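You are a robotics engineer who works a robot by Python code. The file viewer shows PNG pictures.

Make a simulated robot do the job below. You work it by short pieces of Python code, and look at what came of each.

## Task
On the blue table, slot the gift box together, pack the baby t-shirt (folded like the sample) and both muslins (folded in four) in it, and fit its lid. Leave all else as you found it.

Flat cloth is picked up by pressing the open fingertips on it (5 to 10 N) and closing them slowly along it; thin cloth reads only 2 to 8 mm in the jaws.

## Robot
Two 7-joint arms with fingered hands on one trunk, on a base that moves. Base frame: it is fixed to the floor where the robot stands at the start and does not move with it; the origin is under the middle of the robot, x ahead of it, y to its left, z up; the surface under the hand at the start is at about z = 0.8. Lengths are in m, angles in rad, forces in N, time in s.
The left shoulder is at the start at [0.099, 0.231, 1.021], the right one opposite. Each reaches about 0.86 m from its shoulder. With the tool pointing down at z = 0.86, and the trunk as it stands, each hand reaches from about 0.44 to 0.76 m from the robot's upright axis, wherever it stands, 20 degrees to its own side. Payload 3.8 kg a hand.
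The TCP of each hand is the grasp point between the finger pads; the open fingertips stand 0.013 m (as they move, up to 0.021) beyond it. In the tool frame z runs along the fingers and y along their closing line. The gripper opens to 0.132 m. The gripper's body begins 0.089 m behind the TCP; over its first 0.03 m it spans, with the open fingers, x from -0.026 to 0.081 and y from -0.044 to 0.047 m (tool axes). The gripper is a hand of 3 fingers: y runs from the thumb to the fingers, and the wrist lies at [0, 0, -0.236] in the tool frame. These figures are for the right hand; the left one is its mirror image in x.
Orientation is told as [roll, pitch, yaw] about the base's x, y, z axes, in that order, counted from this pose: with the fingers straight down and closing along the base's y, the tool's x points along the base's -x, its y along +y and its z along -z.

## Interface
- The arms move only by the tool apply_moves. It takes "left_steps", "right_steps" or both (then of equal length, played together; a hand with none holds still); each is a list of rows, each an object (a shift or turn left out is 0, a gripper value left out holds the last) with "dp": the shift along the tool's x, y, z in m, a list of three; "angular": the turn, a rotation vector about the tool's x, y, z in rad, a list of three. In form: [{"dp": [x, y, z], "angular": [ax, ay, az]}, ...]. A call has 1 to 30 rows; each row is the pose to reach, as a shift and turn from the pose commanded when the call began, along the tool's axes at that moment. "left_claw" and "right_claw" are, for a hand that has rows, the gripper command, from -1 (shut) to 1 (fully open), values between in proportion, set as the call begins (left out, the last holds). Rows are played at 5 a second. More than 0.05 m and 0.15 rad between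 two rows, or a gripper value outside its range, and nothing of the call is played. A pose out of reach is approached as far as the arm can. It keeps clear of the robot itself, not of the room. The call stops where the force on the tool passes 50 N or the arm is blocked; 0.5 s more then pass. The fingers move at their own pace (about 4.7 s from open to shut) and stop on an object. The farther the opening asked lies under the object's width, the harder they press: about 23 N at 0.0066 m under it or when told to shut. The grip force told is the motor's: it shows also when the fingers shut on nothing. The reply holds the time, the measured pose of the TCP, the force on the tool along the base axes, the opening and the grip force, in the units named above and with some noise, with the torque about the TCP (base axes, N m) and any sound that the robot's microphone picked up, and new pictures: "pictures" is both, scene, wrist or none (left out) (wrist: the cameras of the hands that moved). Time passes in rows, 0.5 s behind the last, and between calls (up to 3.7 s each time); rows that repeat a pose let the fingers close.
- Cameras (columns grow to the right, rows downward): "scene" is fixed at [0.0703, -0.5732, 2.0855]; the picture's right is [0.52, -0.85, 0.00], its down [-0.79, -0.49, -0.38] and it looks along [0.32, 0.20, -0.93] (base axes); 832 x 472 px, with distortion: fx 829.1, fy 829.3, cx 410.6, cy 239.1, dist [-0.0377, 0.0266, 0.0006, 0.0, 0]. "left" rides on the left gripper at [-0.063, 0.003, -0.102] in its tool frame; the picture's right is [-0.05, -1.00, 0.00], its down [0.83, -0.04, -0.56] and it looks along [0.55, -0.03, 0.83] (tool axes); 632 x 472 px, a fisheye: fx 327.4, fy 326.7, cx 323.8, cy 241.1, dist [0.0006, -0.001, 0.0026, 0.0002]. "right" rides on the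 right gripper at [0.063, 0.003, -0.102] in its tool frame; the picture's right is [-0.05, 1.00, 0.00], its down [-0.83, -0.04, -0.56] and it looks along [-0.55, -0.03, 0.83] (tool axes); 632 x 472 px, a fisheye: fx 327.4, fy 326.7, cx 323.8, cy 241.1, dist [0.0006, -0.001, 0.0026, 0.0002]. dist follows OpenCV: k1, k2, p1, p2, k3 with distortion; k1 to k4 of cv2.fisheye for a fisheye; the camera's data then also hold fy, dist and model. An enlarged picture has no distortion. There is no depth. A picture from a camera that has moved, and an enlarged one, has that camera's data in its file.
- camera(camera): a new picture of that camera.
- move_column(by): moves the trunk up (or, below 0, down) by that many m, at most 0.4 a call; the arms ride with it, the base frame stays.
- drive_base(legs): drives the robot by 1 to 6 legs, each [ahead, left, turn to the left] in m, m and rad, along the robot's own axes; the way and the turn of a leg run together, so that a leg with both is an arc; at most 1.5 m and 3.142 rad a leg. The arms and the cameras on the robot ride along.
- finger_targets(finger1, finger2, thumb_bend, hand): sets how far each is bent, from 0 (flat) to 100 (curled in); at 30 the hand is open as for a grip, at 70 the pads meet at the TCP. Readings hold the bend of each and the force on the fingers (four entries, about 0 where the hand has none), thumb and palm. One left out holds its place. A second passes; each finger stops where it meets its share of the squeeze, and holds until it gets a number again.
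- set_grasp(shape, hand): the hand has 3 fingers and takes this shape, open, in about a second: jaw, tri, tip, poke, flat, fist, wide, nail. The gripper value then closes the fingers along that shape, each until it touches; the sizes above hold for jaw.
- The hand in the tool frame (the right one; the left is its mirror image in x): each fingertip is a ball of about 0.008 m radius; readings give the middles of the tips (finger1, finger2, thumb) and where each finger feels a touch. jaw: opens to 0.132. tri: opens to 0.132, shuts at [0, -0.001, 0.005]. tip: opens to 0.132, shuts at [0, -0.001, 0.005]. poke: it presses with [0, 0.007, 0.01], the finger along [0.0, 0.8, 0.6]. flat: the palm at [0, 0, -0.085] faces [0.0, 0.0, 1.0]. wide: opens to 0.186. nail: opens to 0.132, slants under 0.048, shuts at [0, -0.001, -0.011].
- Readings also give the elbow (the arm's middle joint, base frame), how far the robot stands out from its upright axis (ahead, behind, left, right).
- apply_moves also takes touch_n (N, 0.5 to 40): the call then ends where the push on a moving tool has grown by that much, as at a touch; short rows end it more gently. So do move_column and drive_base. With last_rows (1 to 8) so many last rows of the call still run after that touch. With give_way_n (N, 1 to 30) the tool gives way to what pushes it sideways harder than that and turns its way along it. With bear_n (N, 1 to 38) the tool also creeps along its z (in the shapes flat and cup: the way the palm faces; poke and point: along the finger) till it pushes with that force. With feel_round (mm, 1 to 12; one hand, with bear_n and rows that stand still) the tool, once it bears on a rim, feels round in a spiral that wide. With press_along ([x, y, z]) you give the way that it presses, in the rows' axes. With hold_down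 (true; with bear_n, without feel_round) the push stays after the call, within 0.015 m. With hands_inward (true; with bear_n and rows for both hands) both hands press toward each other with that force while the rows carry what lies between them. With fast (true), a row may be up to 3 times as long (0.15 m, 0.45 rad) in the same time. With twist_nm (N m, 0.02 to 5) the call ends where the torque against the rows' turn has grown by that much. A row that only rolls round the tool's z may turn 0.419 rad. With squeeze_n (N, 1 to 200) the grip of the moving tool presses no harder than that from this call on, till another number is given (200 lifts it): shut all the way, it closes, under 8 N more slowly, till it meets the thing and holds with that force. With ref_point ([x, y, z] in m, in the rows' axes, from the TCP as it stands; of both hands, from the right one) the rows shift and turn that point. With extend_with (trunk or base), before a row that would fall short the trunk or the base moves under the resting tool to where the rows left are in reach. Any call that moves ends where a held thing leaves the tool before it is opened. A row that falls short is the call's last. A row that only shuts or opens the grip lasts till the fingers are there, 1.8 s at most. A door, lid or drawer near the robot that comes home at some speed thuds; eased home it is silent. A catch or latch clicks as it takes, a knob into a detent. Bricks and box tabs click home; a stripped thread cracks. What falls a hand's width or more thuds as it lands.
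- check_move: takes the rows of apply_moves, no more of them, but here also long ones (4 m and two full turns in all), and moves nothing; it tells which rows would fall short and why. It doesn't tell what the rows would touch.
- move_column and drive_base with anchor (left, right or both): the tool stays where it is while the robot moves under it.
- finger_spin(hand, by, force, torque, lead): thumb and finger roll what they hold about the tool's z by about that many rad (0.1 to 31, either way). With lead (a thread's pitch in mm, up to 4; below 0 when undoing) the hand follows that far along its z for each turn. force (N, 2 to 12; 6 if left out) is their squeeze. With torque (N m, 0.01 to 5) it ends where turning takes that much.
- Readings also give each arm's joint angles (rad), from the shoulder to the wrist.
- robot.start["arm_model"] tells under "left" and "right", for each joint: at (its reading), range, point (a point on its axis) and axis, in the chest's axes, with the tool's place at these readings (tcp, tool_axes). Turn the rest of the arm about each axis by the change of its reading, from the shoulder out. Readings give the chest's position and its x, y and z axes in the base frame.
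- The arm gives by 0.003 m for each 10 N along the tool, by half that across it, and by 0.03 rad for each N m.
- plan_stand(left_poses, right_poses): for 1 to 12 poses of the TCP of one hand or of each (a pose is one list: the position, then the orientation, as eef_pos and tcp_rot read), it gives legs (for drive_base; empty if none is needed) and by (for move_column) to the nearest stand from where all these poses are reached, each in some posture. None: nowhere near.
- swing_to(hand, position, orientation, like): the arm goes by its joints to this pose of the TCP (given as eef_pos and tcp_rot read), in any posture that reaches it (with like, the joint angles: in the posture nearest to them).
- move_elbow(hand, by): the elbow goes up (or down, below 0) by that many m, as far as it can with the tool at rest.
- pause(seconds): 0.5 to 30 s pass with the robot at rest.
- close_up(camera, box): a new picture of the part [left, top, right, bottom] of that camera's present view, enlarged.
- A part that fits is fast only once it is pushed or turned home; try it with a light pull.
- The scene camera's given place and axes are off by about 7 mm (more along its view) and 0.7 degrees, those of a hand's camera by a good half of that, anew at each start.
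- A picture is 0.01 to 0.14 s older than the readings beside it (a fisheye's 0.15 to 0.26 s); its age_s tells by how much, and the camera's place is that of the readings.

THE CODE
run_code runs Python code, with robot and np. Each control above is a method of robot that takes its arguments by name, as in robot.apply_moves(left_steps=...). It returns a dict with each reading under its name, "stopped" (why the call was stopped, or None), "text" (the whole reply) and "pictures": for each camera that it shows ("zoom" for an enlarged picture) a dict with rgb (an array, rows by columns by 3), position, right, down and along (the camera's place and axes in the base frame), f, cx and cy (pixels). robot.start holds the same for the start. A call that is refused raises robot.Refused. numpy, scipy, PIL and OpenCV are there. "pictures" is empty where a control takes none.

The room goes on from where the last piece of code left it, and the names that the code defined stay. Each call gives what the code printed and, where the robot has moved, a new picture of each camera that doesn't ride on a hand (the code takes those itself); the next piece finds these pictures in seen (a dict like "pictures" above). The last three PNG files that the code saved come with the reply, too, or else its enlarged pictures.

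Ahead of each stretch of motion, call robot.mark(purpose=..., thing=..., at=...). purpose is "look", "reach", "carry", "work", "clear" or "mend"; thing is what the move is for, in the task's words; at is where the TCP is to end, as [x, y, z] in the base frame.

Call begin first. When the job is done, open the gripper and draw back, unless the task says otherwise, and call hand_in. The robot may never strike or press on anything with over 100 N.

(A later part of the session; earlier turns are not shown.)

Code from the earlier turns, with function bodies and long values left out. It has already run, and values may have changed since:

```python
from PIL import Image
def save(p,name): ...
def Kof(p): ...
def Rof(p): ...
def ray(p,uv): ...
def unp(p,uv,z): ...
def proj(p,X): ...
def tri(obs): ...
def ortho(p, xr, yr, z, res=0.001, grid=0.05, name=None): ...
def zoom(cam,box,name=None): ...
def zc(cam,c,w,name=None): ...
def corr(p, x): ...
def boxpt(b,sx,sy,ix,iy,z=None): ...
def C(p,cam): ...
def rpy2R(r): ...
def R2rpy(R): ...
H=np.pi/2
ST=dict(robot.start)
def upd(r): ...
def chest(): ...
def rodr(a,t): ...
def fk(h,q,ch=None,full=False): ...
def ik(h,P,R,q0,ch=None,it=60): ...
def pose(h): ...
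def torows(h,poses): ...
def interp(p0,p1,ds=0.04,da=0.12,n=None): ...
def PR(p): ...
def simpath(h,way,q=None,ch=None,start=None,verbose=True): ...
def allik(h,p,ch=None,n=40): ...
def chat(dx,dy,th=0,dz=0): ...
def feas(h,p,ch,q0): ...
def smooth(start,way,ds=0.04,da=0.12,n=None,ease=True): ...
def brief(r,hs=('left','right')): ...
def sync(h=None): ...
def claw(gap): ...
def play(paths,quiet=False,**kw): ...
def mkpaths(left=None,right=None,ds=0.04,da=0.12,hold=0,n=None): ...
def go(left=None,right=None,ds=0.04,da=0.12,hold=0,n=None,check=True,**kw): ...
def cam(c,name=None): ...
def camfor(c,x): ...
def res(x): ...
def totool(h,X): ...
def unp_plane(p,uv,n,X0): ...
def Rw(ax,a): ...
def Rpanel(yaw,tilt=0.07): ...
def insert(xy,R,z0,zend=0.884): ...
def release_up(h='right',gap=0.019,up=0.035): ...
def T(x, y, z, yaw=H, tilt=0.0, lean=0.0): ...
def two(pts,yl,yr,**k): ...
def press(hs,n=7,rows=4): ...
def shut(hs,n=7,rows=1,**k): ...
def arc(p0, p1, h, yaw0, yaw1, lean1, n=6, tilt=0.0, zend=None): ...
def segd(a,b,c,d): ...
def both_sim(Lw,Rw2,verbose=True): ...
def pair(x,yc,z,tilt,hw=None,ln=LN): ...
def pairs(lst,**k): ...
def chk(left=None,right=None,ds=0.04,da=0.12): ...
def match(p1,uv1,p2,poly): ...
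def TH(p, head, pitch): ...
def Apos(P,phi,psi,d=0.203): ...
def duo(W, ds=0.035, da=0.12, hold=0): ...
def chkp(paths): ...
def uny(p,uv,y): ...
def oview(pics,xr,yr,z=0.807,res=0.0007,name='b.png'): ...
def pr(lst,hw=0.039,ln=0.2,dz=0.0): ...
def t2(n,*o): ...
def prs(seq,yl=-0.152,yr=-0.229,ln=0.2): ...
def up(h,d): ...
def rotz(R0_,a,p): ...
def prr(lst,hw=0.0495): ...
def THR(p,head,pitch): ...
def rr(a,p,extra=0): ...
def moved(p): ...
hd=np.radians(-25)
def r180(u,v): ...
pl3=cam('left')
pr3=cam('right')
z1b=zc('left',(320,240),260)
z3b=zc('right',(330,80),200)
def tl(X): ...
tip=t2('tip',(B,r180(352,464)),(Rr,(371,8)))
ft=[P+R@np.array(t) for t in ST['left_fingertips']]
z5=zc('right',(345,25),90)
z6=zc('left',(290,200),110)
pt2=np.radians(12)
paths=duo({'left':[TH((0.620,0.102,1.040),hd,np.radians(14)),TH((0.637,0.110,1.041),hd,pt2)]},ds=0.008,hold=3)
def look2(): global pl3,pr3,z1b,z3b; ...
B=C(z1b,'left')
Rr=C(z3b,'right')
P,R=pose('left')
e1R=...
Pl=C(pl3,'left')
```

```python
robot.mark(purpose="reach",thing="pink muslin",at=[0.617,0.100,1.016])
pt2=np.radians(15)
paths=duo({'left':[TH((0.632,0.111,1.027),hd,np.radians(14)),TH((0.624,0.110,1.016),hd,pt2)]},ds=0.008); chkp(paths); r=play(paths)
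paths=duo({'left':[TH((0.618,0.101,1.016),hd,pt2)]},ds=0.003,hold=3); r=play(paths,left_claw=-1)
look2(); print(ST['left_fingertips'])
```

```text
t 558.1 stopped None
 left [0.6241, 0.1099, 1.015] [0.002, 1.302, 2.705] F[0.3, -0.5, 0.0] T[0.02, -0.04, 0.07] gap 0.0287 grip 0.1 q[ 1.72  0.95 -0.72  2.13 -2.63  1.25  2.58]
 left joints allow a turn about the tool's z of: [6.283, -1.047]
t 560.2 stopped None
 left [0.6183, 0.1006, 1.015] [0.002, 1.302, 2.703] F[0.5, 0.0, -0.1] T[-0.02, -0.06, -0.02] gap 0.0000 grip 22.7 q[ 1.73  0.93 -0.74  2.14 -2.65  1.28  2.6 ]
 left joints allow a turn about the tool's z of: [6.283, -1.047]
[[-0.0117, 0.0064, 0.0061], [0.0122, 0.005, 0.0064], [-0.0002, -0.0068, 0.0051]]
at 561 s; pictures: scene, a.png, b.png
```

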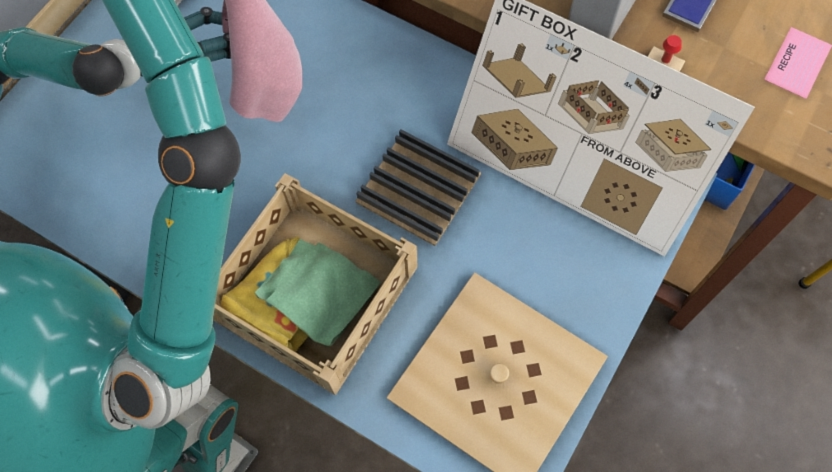

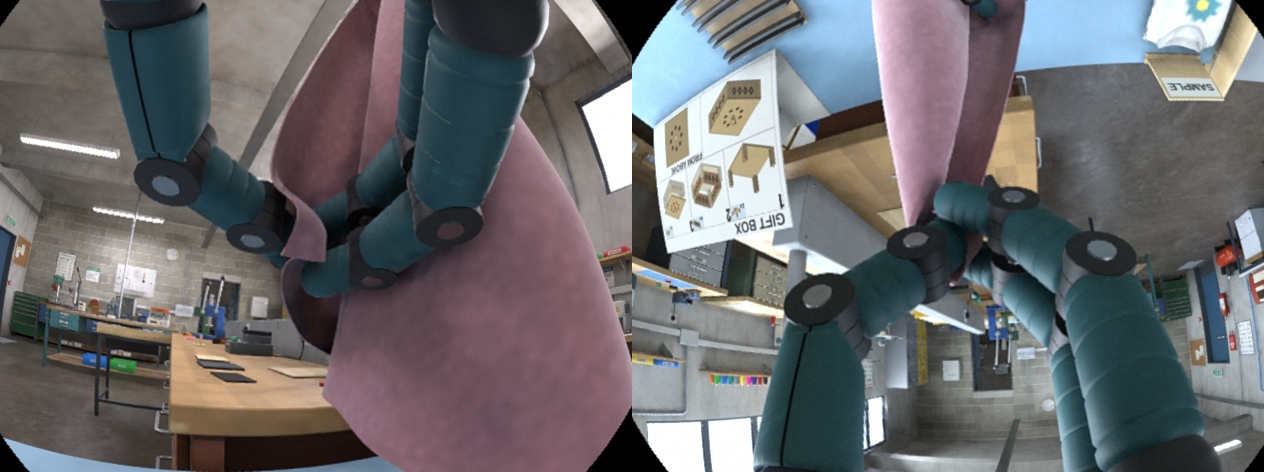

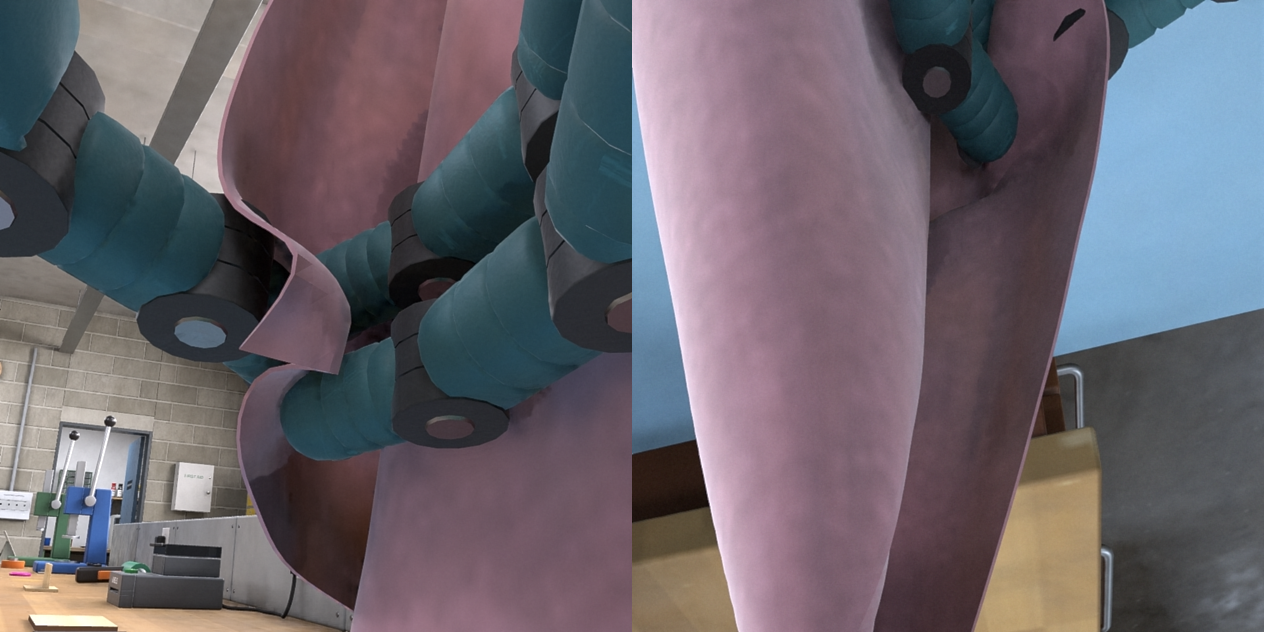

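```python
Ps=[(0.535,0.075,1.212),(0.465,0.085,1.205),(0.42,0.115,1.19),(0.385,0.17,1.15),(0.365,0.23,1.105)]
phis=[20,36,56,78,91]; psis=[62,62,48,24,0]; dsx=[0.204,0.206,0.212,0.22,0.226]
As=[Apos(P,a,b,d) for P,a,b,d in zip(Ps,phis,psis,dsx)]
Lw=[TH(As[0],np.radians(-60),np.radians(27)),TH(As[1],np.radians(-95),np.radians(42)),T(*As[2],0.9,0.1,-0.4),T(*As[3],0.42,0.25,-0.15),T(*As[4],0,0.3,0)]
Rw_=[T(*Ps[0],-0.1,0.5,0),T(*Ps[1],0.05,0.35,0),T(*Ps[2],0.12,0.22,0),T(*Ps[3],0.08,0.1,0),T(*Ps[4],0,0.0,0)]
both_sim(Lw,Rw_)
paths=duo({'left':Lw,'right':Rw_},ds=0.03,da=0.11,hold=3); print(chkp(paths))
print([round(float(np.linalg.norm(a[0]-b[0])),3) for a,b in zip(paths['left'],paths['right'])])
```

```text
L [0.568 0.137 1.02 ] [1.99 0.65 1.63] 0.000 R [0.535 0.075 1.212] [1.1  1.83 2.69] 0.000 gap 0.274
L [0.522 0.192 1.038] [1.56 1.4  0.78] 0.000 R [0.465 0.085 1.205] [1.18 1.97 2.7 ] 0.000 gap 0.282
L [0.538 0.246 1.071] [1.46 1.72 0.27] 0.000 R [0.424 0.117 1.185] [1.18 1.98 2.75] 0.008 gap 0.234
L [0.582 0.258 1.104] [ 1.28  1.83 -0.31] 0.000 R [0.385 0.17  1.15 ] [1.17 1.93 2.91] 0.000 gap 0.194
L [0.591 0.23  1.109] [ 1.24  1.87 -0.72] 0.000 R [0.367 0.229 1.101] [1.08 1.81 2.97] 0.007 gap 0.114
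every row is in reach
32
[0.203, 0.203, 0.203, 0.203, 0.204, 0.204, 0.204, 0.204, 0.204, 0.205, 0.205, 0.206, 0.207, 0.209, 0.21, 0.212, 0.212, 0.213, 0.212, 0.211, 0.211, 0.213, 0.216, 0.219, 0.22, 0.221, 0.221, 0.223, 0.226, 0.226, 0.226, 0.226]
at 561 s; pictures: scene
```

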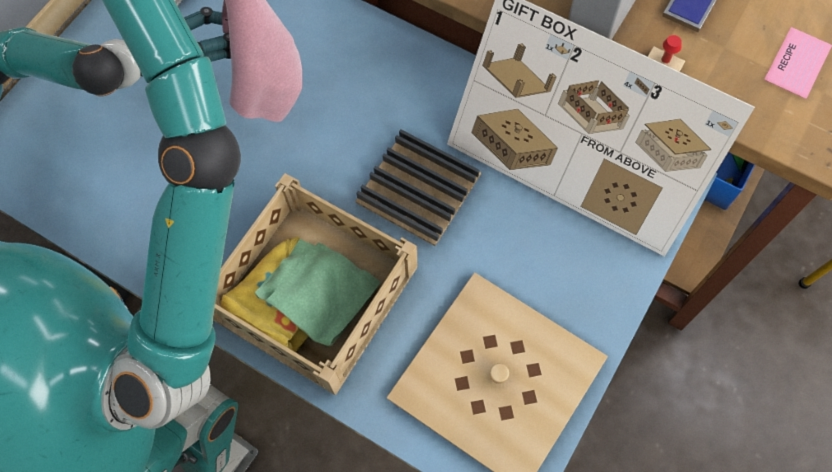

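```python
robot.mark(purpose="work",thing="pink muslin",at=[0.591,0.23,1.109])
paths=duo({'left':Lw,'right':Rw_},ds=0.033,da=0.12,hold=2); print(chkp(paths))
r=play(paths)
def wr(name='a.png'):
    global pL,pR
    pL=cam('left'); pR=cam('right')
    Image.fromarray(np.hstack([pL['rgb'],pR['rgb']])).save(name)
wr()
```

```text
29
t 567.3 stopped None
 left [0.5916, 0.2296, 1.1087] [0.007, -0.297, 0.0] F[-0.3, 0.0, -0.5] T[-0.02, -0.06, 0.04] gap 0.0000 grip 22.5 q[ 2.6   0.98 -1.26  1.23 -1.43  1.88 -0.72]
 right [0.3643, 0.2297, 1.1049] [-0.003, 0.0, 0.003] F[-0.4, -0.7, 0.4] T[0.09, -0.11, 0.02] gap 0.0000 grip 22.7 q[ 2.92  0.38 -1.4   1.08 -0.84  1.84  3.01]
 left joints allow a turn about the tool's z of: [2.269, -3.665]
 right joints allow a turn about the tool's z of: [0.0, -6.109]
at 568 s; pictures: scene, a.png
```

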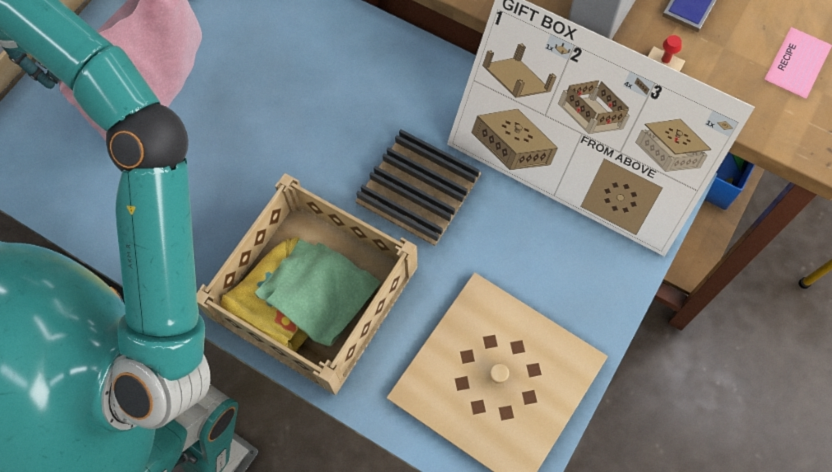

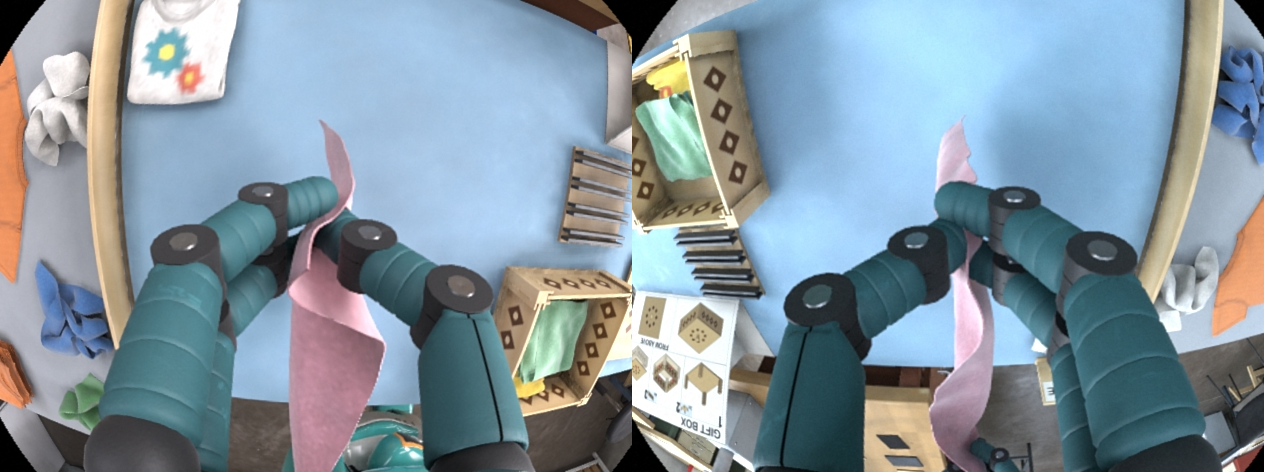

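```python
za=zc('left',(330,300),460); zb=zc('right',(330,300),460)
Image.fromarray(np.hstack([za['rgb'],zb['rgb']])).save('a.png')
zs=zc('scene',(130,70),250,'b.png')
```

```text
at 570 s; pictures: a.png, b.png
```

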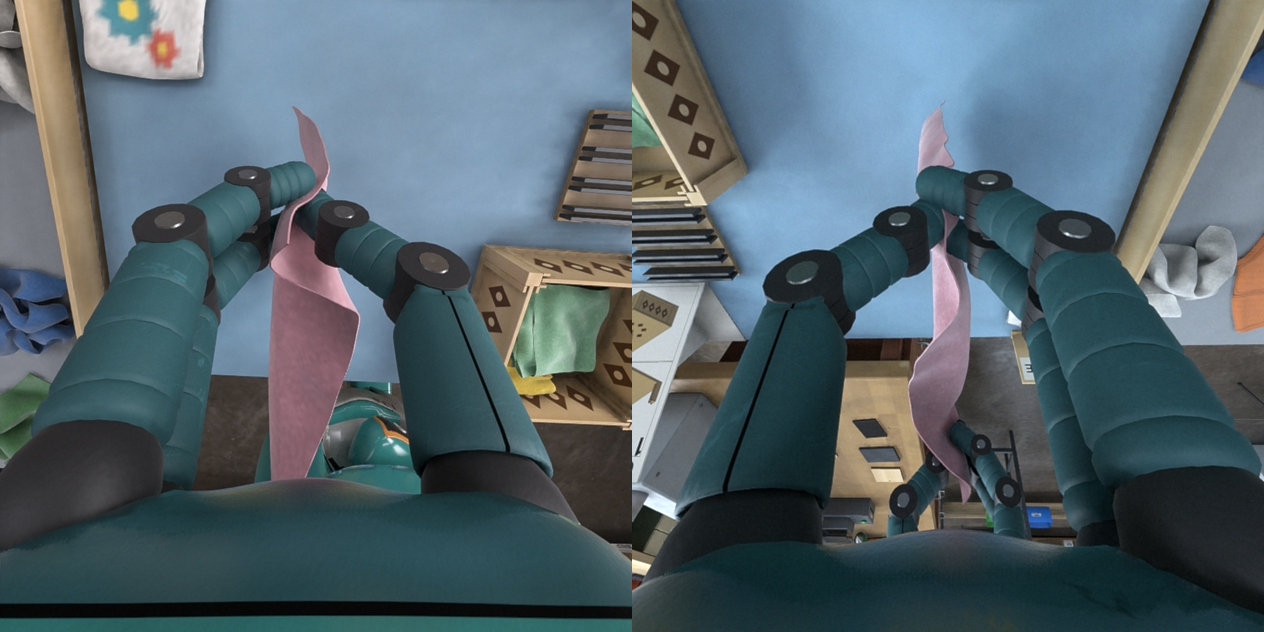

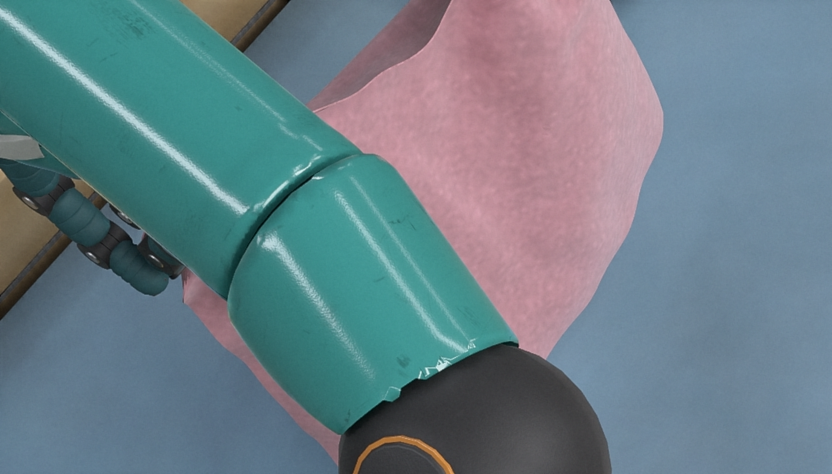

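```python
robot.mark(purpose="work",thing="pink muslin",at=[0.605,0.275,1.095])
xr,xl=0.362,0.605
def lay(lst,dzr=-0.006,tl_=0.3,tr=0.0):
    return [T(xl,y,z,0,tl_,ln) for y,z,ln in lst],[T(xr,y,z+dzr,0,tr,ln) for y,z,ln in lst]
Lw,Rw_=lay([(0.275,1.095,0)])
both_sim(Lw,Rw_)
paths=duo({'left':Lw,'right':Rw_},ds=0.012,hold=3); print(chkp(paths)); r=play(paths)
wr('c.png')
za=zc('left',(330,300),460); zb=zc('right',(330,300),460)
Image.fromarray(np.hstack([za['rgb'],zb['rgb']])).save('a.png')
zs=zc('scene',(130,70),250,'b.png')
```

```text
L [0.605 0.275 1.095] [ 1.25  1.86 -0.81] 0.000 R [0.362 0.275 1.089] [0.9  1.82 2.97] 0.000 gap 0.118
every row is in reach
8
t 571.4 stopped None
 left [0.6053, 0.2747, 1.0945] [0.005, -0.297, 0.004] F[-0.4, -0.3, -0.3] T[0.03, -0.04, 0.06] gap 0.0000 grip 23.4 q[ 2.55  1.06 -1.26  1.24 -1.45  1.86 -0.8 ]
 right [0.3611, 0.2747, 1.0888] [-0.002, 0.0, 0.003] F[0.3, -0.8, 0.3] T[0.11, -0.06, 0.03] gap 0.0000 grip 22.6 q[ 2.93  0.22 -1.41  0.91 -0.86  1.83  2.98]
 left joints allow a turn about the tool's z of: [2.094, -3.84]
 right joints allow a turn about the tool's z of: [0.0, -6.109]
at 572 s; pictures: scene, c.png, a.png, b.png
```

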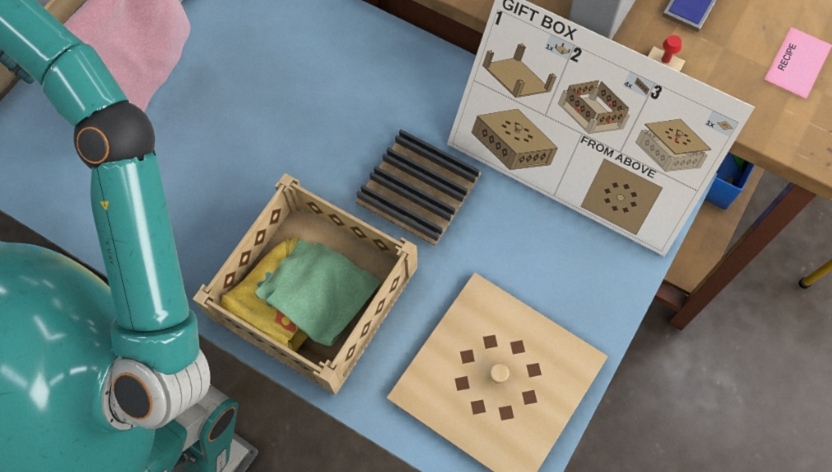

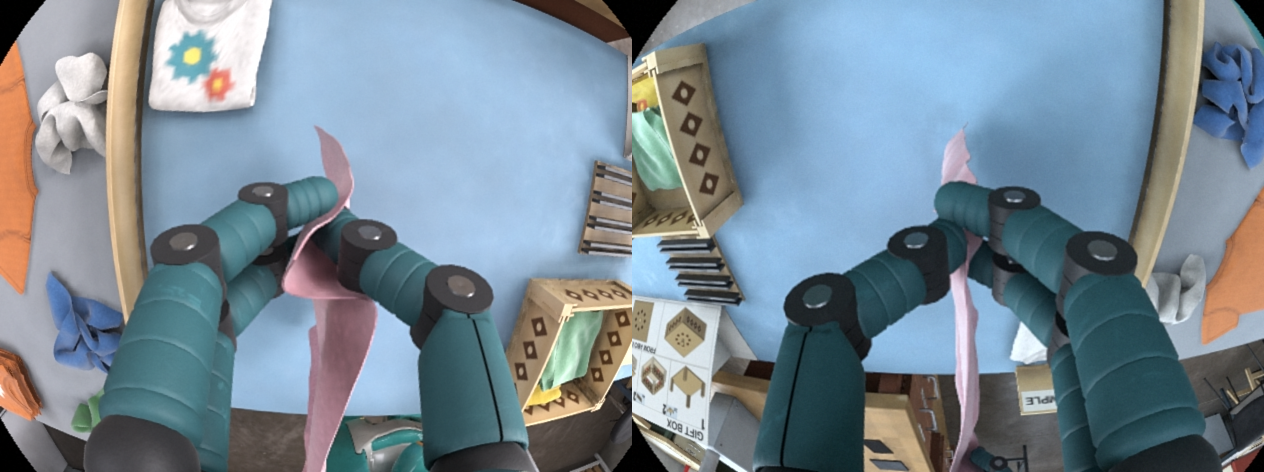

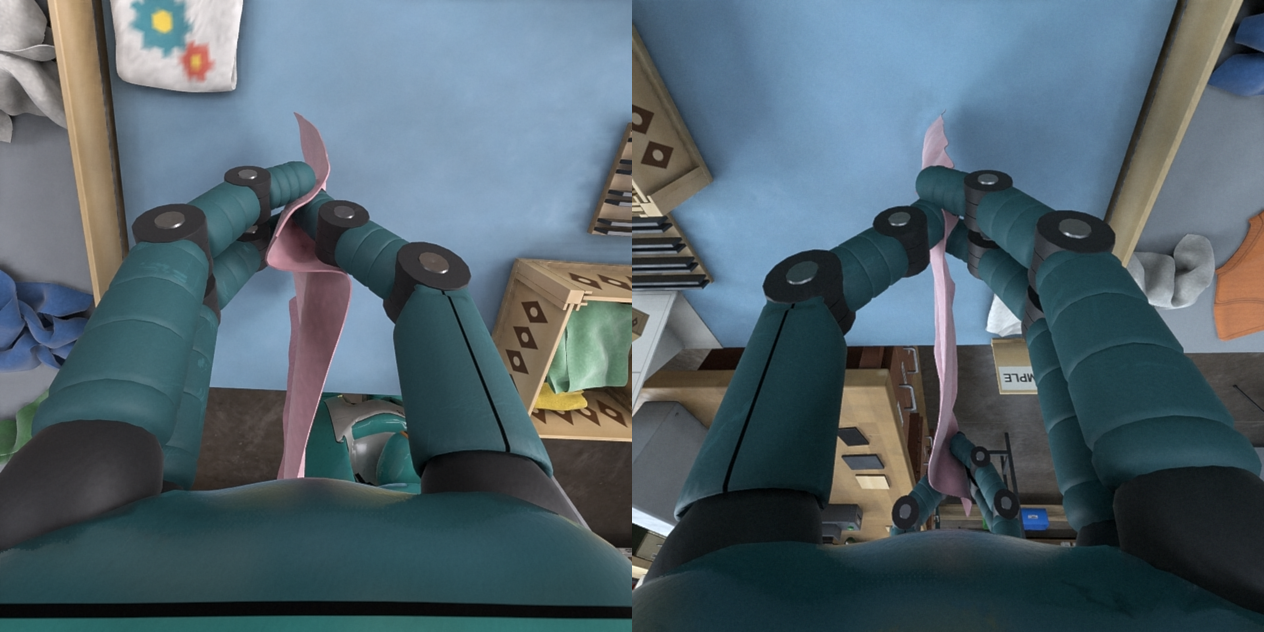

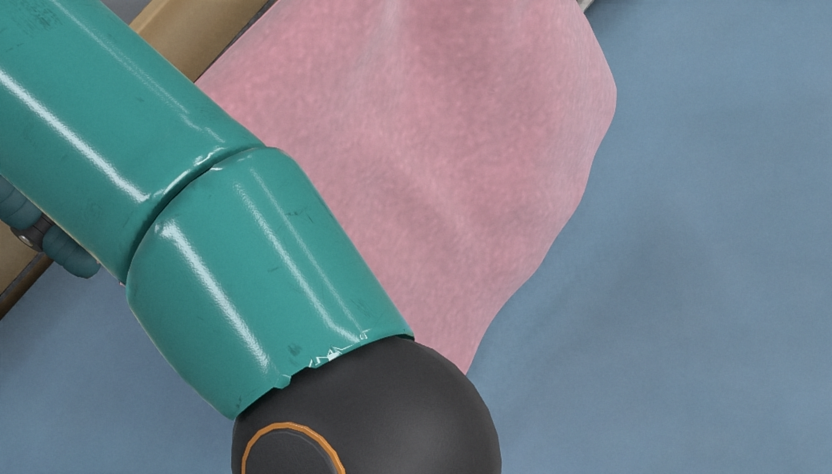

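```python
S=C(zs,'scene')
for uv in [(617,95),(583,200),(535,270),(490,325),(468,372)]:
    print(uv,[np.round(uny(S,uv,y)[0],3) for y in (0.265,0.275,0.285)])
A=C(za,'left'); Bq=C(zb,'right')
polyS=[(575,0),(600,45),(617,95),(600,150),(583,200),(535,270),(490,325),(468,372)]
X,e,q=match(A,(296,113),S,polyS); print('far corner',np.round(X,3),e,q)
for z in (0.81,0.82,0.83): print(z,np.round(unp(A,(296,113),z),3),np.round(unp(Bq,(311,113),z),3))
```

```text
(617, 95) [array([0.639, 0.265, 0.868]), array([0.645, 0.275, 0.854]), array([0.652, 0.285, 0.839])]
(583, 200) [array([0.59 , 0.265, 0.83 ]), array([0.596, 0.275, 0.815]), array([0.602, 0.285, 0.8  ])]
(535, 270) [array([0.542, 0.265, 0.823]), array([0.548, 0.275, 0.808]), array([0.553, 0.285, 0.793])]
(490, 325) [array([0.501, 0.265, 0.823]), array([0.506, 0.275, 0.808]), array([0.512, 0.285, 0.793])]
(468, 372) [array([0.475, 0.265, 0.811]), array([0.48 , 0.275, 0.796]), array([0.485, 0.285, 0.78 ])]
far corner [0.653 0.282 0.885] 0.0001399667230135401 [600.  45.]
0.81 [[0.658 0.282 0.81 ]] [[0.391 0.281 0.81 ]]
0.82 [[0.657 0.282 0.82 ]] [[0.389 0.281 0.82 ]]
0.83 [[0.656 0.282 0.83 ]] [[0.387 0.28  0.83 ]]
at 572 s; pictures: none, as the robot has not moved
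```

```python
robot.mark(purpose="work",thing="pink muslin",at=[0.605,0.046,0.908])
Rw_=[T(xr,0.268,1.088,0,0,0),T(xr,0.25,1.074,0,0,0),T(xr,0.195,1.035,0,0,0.05),T(xr,0.118,0.978,0,0,0.1),T(xr,0.032,0.92,0,0,0.1)]
Lw=[T(xl,0.268,1.073,0,0.22,0),T(xl,0.251,1.053,0,0.17,0),T(xl,0.20,1.014,0,0.15,0.05),T(xl,0.128,0.96,0,0.15,0.1),T(xl,0.047,0.907,0,0.15,0.1)]
both_sim(Lw,Rw_)
paths=duo({'left':Lw,'right':Rw_},ds=0.018,hold=3); print(chkp(paths))
```

```text
L [0.605 0.268 1.073] [ 1.21  1.86 -0.81] 0.000 R [0.363 0.268 1.086] [0.95 1.8  2.97] 0.003 gap 0.125
L [0.605 0.251 1.053] [ 1.19  1.86 -0.79] 0.000 R [0.365 0.249 1.068] [1.11 1.71 2.97] 0.010 gap 0.132
L [0.605 0.2   1.014] [ 1.2   1.84 -0.69] 0.000 R [0.366 0.192 1.023] [1.51 1.47 2.97] 0.020 gap 0.149
L [0.605 0.128 0.96 ] [ 1.16  1.8  -0.58] 0.000 R [0.363 0.115 0.968] [1.9  1.24 2.97] 0.017 gap 0.167
L [0.605 0.047 0.907] [ 0.99  1.75 -0.53] 0.000 R [0.362 0.031 0.918] [2.19 1.12 2.97] 0.005 gap 0.178
every row is in reach
21
at 572 s; pictures: scene
```

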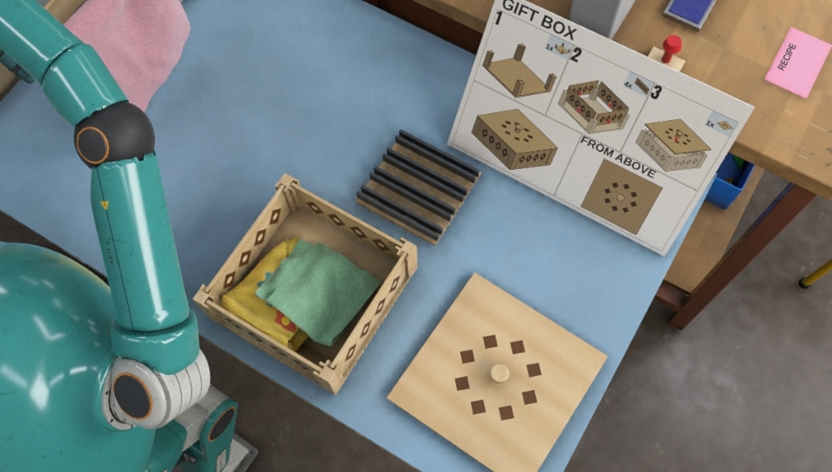

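```python
Rw_=[T(xr,0.268,1.088,0.04,0,0),T(xr,0.25,1.074,0.1,0,0),T(xr,0.195,1.035,0.14,0,0.05),T(xr,0.118,0.978,0.12,0,0.1),T(xr,0.032,0.92,0.06,0,0.1)]
paths=duo({'left':Lw,'right':Rw_},ds=0.018,hold=3); print(chkp(paths)); r=play(paths)
wr('a.png'); ps=cam('scene')
oview([C(pL,'left'),C(pR,'right'),C(ps,'scene')],(0.28,0.72),(-0.02,0.34),z=0.805,res=0.0008,name='b.png')
```

```text
21
t 576.0 stopped None
 left [0.6048, 0.0469, 0.9057] [0.105, -0.141, -0.017] F[-0.3, -0.2, -0.4] T[0.02, -0.04, 0.03] gap 0.0000 grip 23.2 q[ 2.42  0.45 -1.45  0.98 -1.45  1.67 -0.54]
 right [0.3613, 0.0306, 0.9202] [0.096, -0.005, 0.068] F[0.0, -0.7, 0.4] T[0.08, -0.07, 0.0] gap 0.0000 grip 22.9 q[ 2.77  1.12 -1.71  2.19 -0.99  1.24  3.01]
 left joints allow a turn about the tool's z of: [2.443, -3.491]
 right joints allow a turn about the tool's z of: [0.0, -6.283]
at 576 s; pictures: scene, a.png, b.png
```

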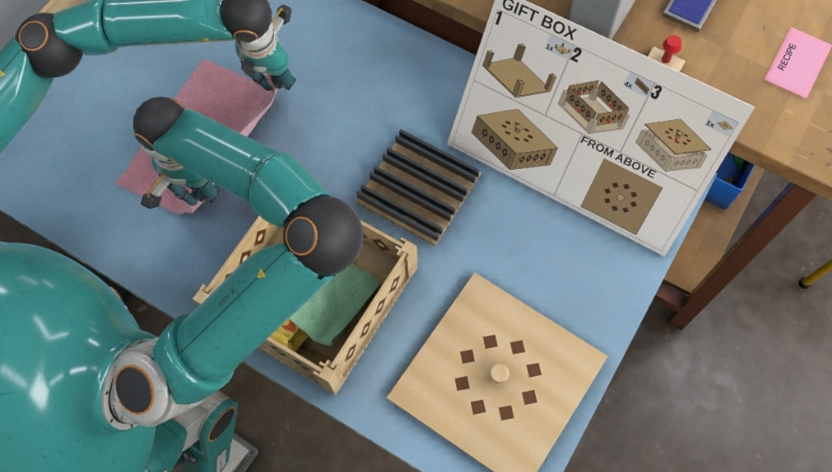

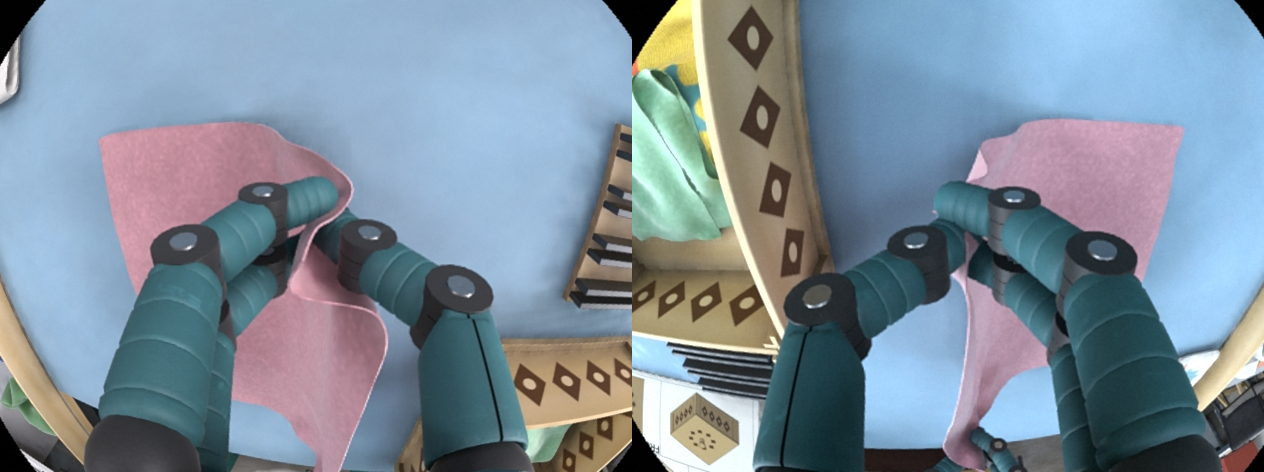

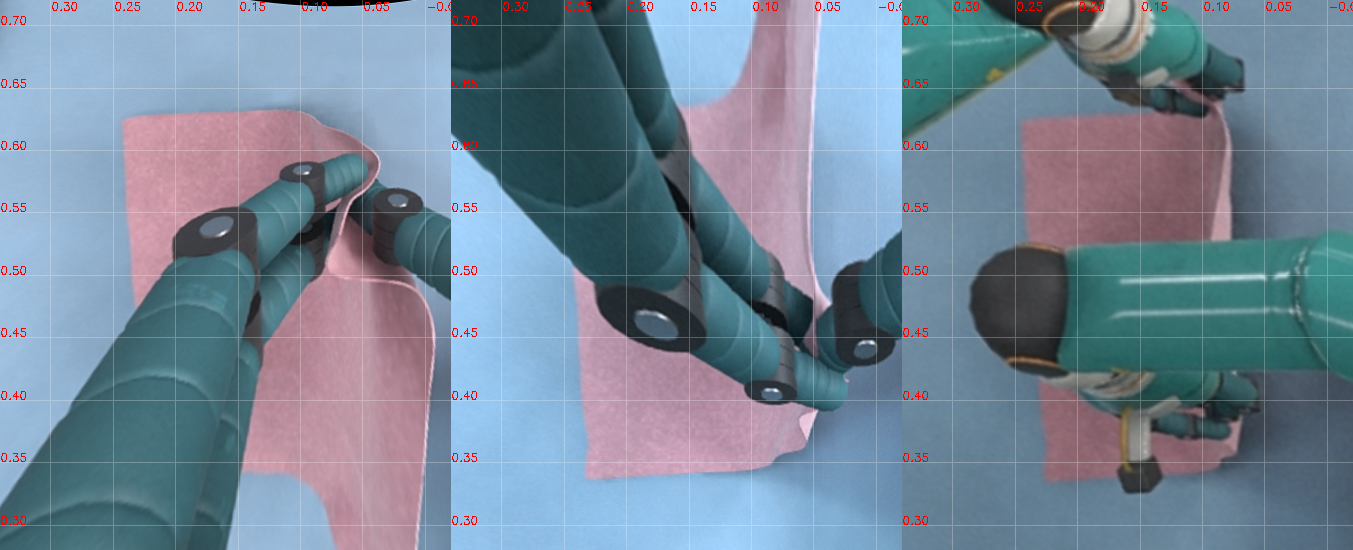

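```python
robot.mark(purpose="work",thing="pink muslin",at=[0.597,0.198,0.838])
Lw=[T(0.603,0.09,0.908,0,0.15,-0.05),T(0.601,0.138,0.893,0,0.15,-0.25),T(0.599,0.178,0.865,0,0.15,-0.45),T(0.597,0.198,0.838,0,0.15,-0.55)]
Rw_=[T(0.360,0.08,0.924,0.08,0,-0.05),T(0.358,0.135,0.905,0.1,0,-0.25),T(0.356,0.178,0.869,0.1,0,-0.45),T(0.354,0.200,0.838,0.08,0,-0.55)]
both_sim(Lw,Rw_)
paths=duo({'left':Lw,'right':Rw_},ds=0.016,da=0.08,hold=3); print(chkp(paths)); r=play(paths)
wr('a.png'); ps=cam('scene')
oview([C(pL,'left'),C(pR,'right'),C(ps,'scene')],(0.28,0.72),(-0.02,0.34),z=0.805,res=0.0008,name='b.png')
```

```text
L [0.603 0.09  0.908] [ 1.26  1.59 -0.49] 0.000 R [0.36  0.08  0.923] [2.01 1.23 2.97] 0.003 gap 0.179
L [0.601 0.138 0.893] [ 1.47  1.46 -0.51] 0.000 R [0.358 0.135 0.905] [1.74 1.36 2.97] 0.000 gap 0.173
L [0.599 0.178 0.865] [ 1.59  1.29 -0.61] 0.000 R [0.356 0.178 0.869] [1.44 1.51 2.94] 0.000 gap 0.156
L [0.597 0.198 0.838] [ 1.63  1.18 -0.71] 0.000 R [0.354 0.2   0.838] [1.25 1.58 2.92] 0.000 gap 0.142
every row is in reach
16
t 579.2 stopped None
 left [0.5964, 0.1982, 0.8374] [-0.548, -0.128, 0.082] F[0.0, -0.2, -0.3] T[0.0, 0.0, 0.02] gap 0.0000 grip 23.6 q[ 1.93  1.22 -1.22  1.64 -1.25  1.09 -0.72]
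 right [0.3528, 0.1989, 0.8379] [-0.548, 0.04, 0.068] F[-0.1, -0.6, 0.5] T[0.14, -0.02, 0.02] gap 0.0000 grip 23.6 q[ 2.79  0.02 -1.9   1.26 -0.79  1.64  3.  ]
 left joints allow a turn about the tool's z of: [2.269, -3.84]
 right joints allow a turn about the tool's z of: [0.175, -6.109]
at 579 s; pictures: scene, a.png, b.png
```

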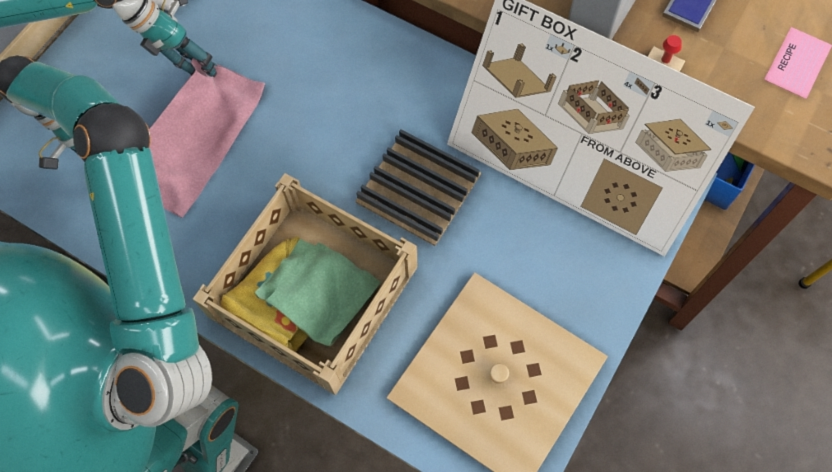

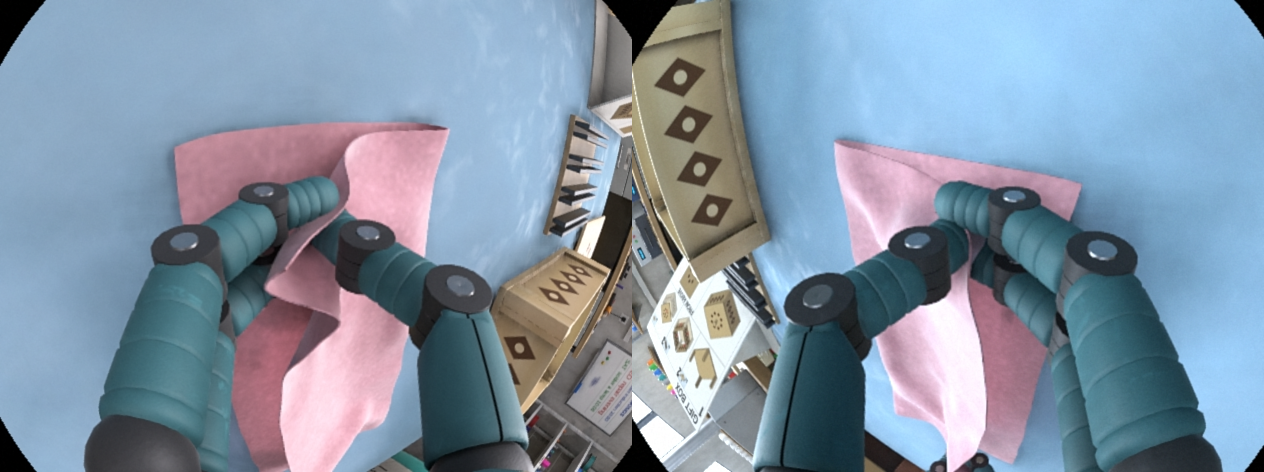

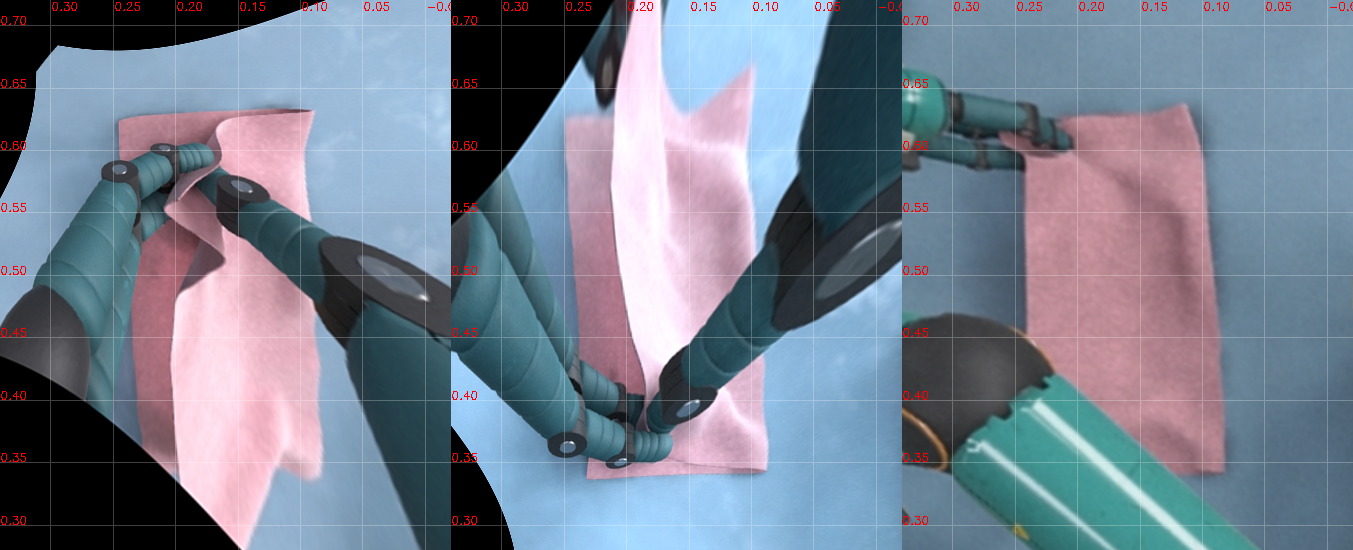

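```python
za=zc('left',(330,270),400); zb=zc('right',(320,280),420)
Image.fromarray(np.hstack([za['rgb'],zb['rgb']])).save('a.png')
zs=zc('scene',(200,135),240,'b.png')
```

```text
at 579 s; pictures: a.png, b.png
```

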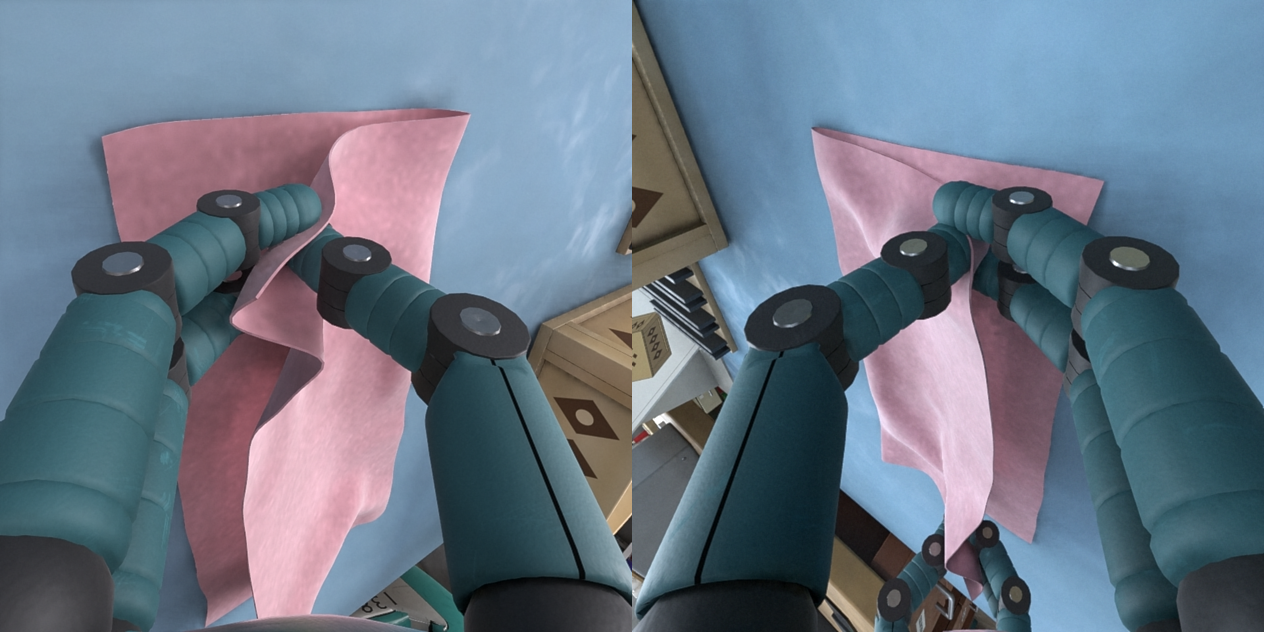

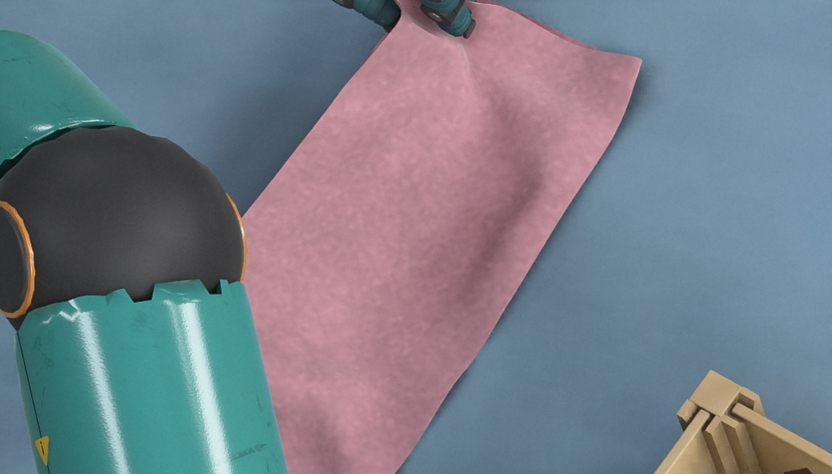

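```python
A=C(za,'left'); Bq=C(zb,'right'); S=C(zs,'scene'); S0=C(ps,'scene')
ff=t2('far fold',(A,(469,114)),(S,(641,59)),(Bq,(250,460)))
nf=t2('near fold',(Bq,(180,128)),(S0,(181,216)))
fb=t2('far bottom',(A,(103,137)),(Bq,(403,541)))
nb=t2('near bottom',(Bq,(472,181)),(A,(207,622)))
print(unp(A,(103,137),0.805),unp(Bq,(472,181),0.805))
print(np.linalg.norm(ff-fb),np.linalg.norm(nf-nb),np.linalg.norm(fb-nb),np.linalg.norm(ff-nf))
topS=[(388,35),(345,85),(300,145),(246,215)]
for uv in [(322,365),(260,430),(247,480),(245,540),(252,590)]:
    X,e,q=match(A,uv,S,topS); 
    X2,e2,q2=match(A,uv,Bq,[(339,240),(340,300),(352,370),(361,440),(361,490),(350,535)])
    print(uv,np.round(X,3),round(e,4),q.round(),np.round(X2,3),round(e2,4),q2.round())
```

```text
far fold [0.633 0.109 0.817] [0.0025 0.0021 0.0033]
near fold [0.344 0.087 0.803] [0.0004 0.0004]
far bottom [0.623 0.248 0.803] [0.0036 0.0036]
near bottom [0.339 0.229 0.802] [0.003 0.003]
[[0.6235 0.245  0.805 ]] [[0.3372 0.2325 0.805 ]]
0.14053831060936978 0.14265230828185996 0.2851901507180783 0.2899037936125376
(322, 365) [0.562 0.204 0.857] 0.0039 [388.  35.] [0.562 0.211 0.848] 0.0136 [350. 535.]
(260, 430) [0.535 0.215 0.845] 0.0001 [352.  76.] [0.462 0.185 0.787] 0.0001 [347. 343.]
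(247, 480) [0.507 0.218 0.841] 0.0001 [319. 120.] [0.468 0.206 0.815] 0.0 [356. 401.]
(245, 540) [0.468 0.218 0.839] 0.0001 [274. 179.] [0.454 0.214 0.832] 0.0 [358. 418.]
(252, 590) [0.442 0.216 0.844] 0.0018 [246. 215.] [0.426 0.214 0.839] 0.0 [355. 394.]
at 579 s; pictures: none, as the robot has not moved
```

```python
robot.mark(purpose="clear",thing="pink muslin",at=[0.597,0.245,0.858])
L0=[T(0.597,0.193,0.836,0,0.15,-0.55)]; R0=[T(0.353,0.194,0.836,0.08,0,-0.55)]
Lw=[T(0.597,0.218,0.841,0,0.15,-0.55),T(0.595,0.248,0.858,0.05,0.15,-0.5),T(0.55,0.265,0.895,0.8,0.08,-0.27),T(0.478,0.228,0.875,H+0.15,0,-0.12)]
Rw_=[T(0.353,0.215,0.841,0.08,0,-0.55),T(0.355,0.232,0.862,0.13,0,-0.48),T(0.395,0.165,0.90,0.8,0,-0.12),T(0.486,0.114,0.875,H,0,0.12)]
both_sim(L0+Lw,R0+Rw_)
p0=duo({'left':L0,'right':R0},ds=0.004,hold=3); r=play(p0,left_claw=claw(0.034),right_claw=claw(0.034))
paths=duo({'left':Lw[:2],'right':Rw_[:2]},ds=0.012,da=0.1); chkp(paths); r=play(paths)
robot.mark(purpose="reach",thing="pink muslin",at=[0.478,0.228,0.875])
paths=duo({'left':Lw[2:],'right':Rw_[2:]},ds=0.03,da=0.12,hold=2); chkp(paths); r=play(paths,left_claw=claw(0.032),right_claw=claw(0.032))
wr('a.png'); ps=cam('scene')
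oview([C(pL,'left'),C(pR,'right'),C(ps,'scene')],(0.30,0.68),(0.03,0.31),z=0.806,res=0.0006,name='b.png')
```

```text
L [0.597 0.193 0.836] [ 1.63  1.08 -0.72] 0.000 R [0.353 0.194 0.836] [1.29 1.6  2.97] 0.000 gap 0.143
L [0.597 0.218 0.841] [ 1.63  1.1  -0.78] 0.000 R [0.353 0.215 0.841] [1.17 1.66 2.95] 0.000 gap 0.138
L [0.595 0.248 0.858] [ 1.62  1.18 -0.76] 0.000 R [0.355 0.232 0.862] [1.13 1.69 2.91] 0.000 gap 0.143
L [0.55  0.265 0.895] [1.71 1.41 0.12] 0.000 R [0.395 0.165 0.9  ] [1.63 1.61 2.41] 0.000 gap 0.187
L [0.478 0.228 0.875] [1.94 1.46 1.31] 0.000 R [0.486 0.114 0.875] [1.65 1.53 1.4 ] 0.000 gap 0.138
every row is in reach
t 580.5 stopped None
 left [0.5961, 0.1931, 0.8354] [-0.548, -0.128, 0.082] F[0.2, 0.0, -0.4] T[-0.04, 0.01, -0.01] gap 0.0356 grip 0.0 q[ 1.93  1.21 -1.22  1.64 -1.26  1.08 -0.71]
 right [0.3517, 0.1928, 0.8357] [-0.548, 0.04, 0.068] F[-0.3, -0.4, 0.5] T[0.08, -0.04, 0.02] gap 0.0347 grip 0.1 q[ 2.79  0.03 -1.91  1.3  -0.8   1.62  3.  ]
 left joints allow a turn about the tool's z of: [2.269, -3.84]
 right joints allow a turn about the tool's z of: [0.175, -6.109]
t 582.2 stopped None
 left [0.5942, 0.2481, 0.8575] [-0.513, -0.103, 0.113] F[-0.1, -0.3, -0.4] T[-0.01, -0.03, 0.02] gap 0.0356 grip 0.1 q[ 1.94  1.31 -1.18  1.62 -1.2   1.18 -0.77]
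 right [0.3543, 0.2311, 0.8623] [-0.478, 0.059, 0.119] F[-0.2, -0.5, 0.5] T[0.1, -0.03, 0.01] gap 0.0347 grip 0.0 q[ 2.8  -0.01 -1.85  1.14 -0.79  1.68  2.91]
 left joints allow a turn about the tool's z of: [2.269, -3.84]
 right joints allow a turn about the tool's z of: [0.175, -6.109]
t 585.8 stopped None
 left [0.4778, 0.2274, 0.8751] [0.017, 0.115, 1.723] F[0.0, -0.2, -0.4] T[0.01, 0.01, 0.01] gap 0.0304 grip 0.1 q[ 2.26  1.26 -1.41  1.94 -1.24  1.46  1.31]
 right [0.4847, 0.1134, 0.8746] [0.0, -0.119, 1.574] F[-0.6, -0.5, 0.3] T[0.05, -0.1, -0.01] gap 0.0330 grip 0.1 q[ 2.42  0.79 -1.52  1.66 -1.21  1.37  1.36]
 left joints allow a turn about the tool's z of: [4.363, -1.745]
 right joints allow a turn about the tool's z of: [2.094, -4.363]
at 586 s; pictures: scene, a.png, b.png
```

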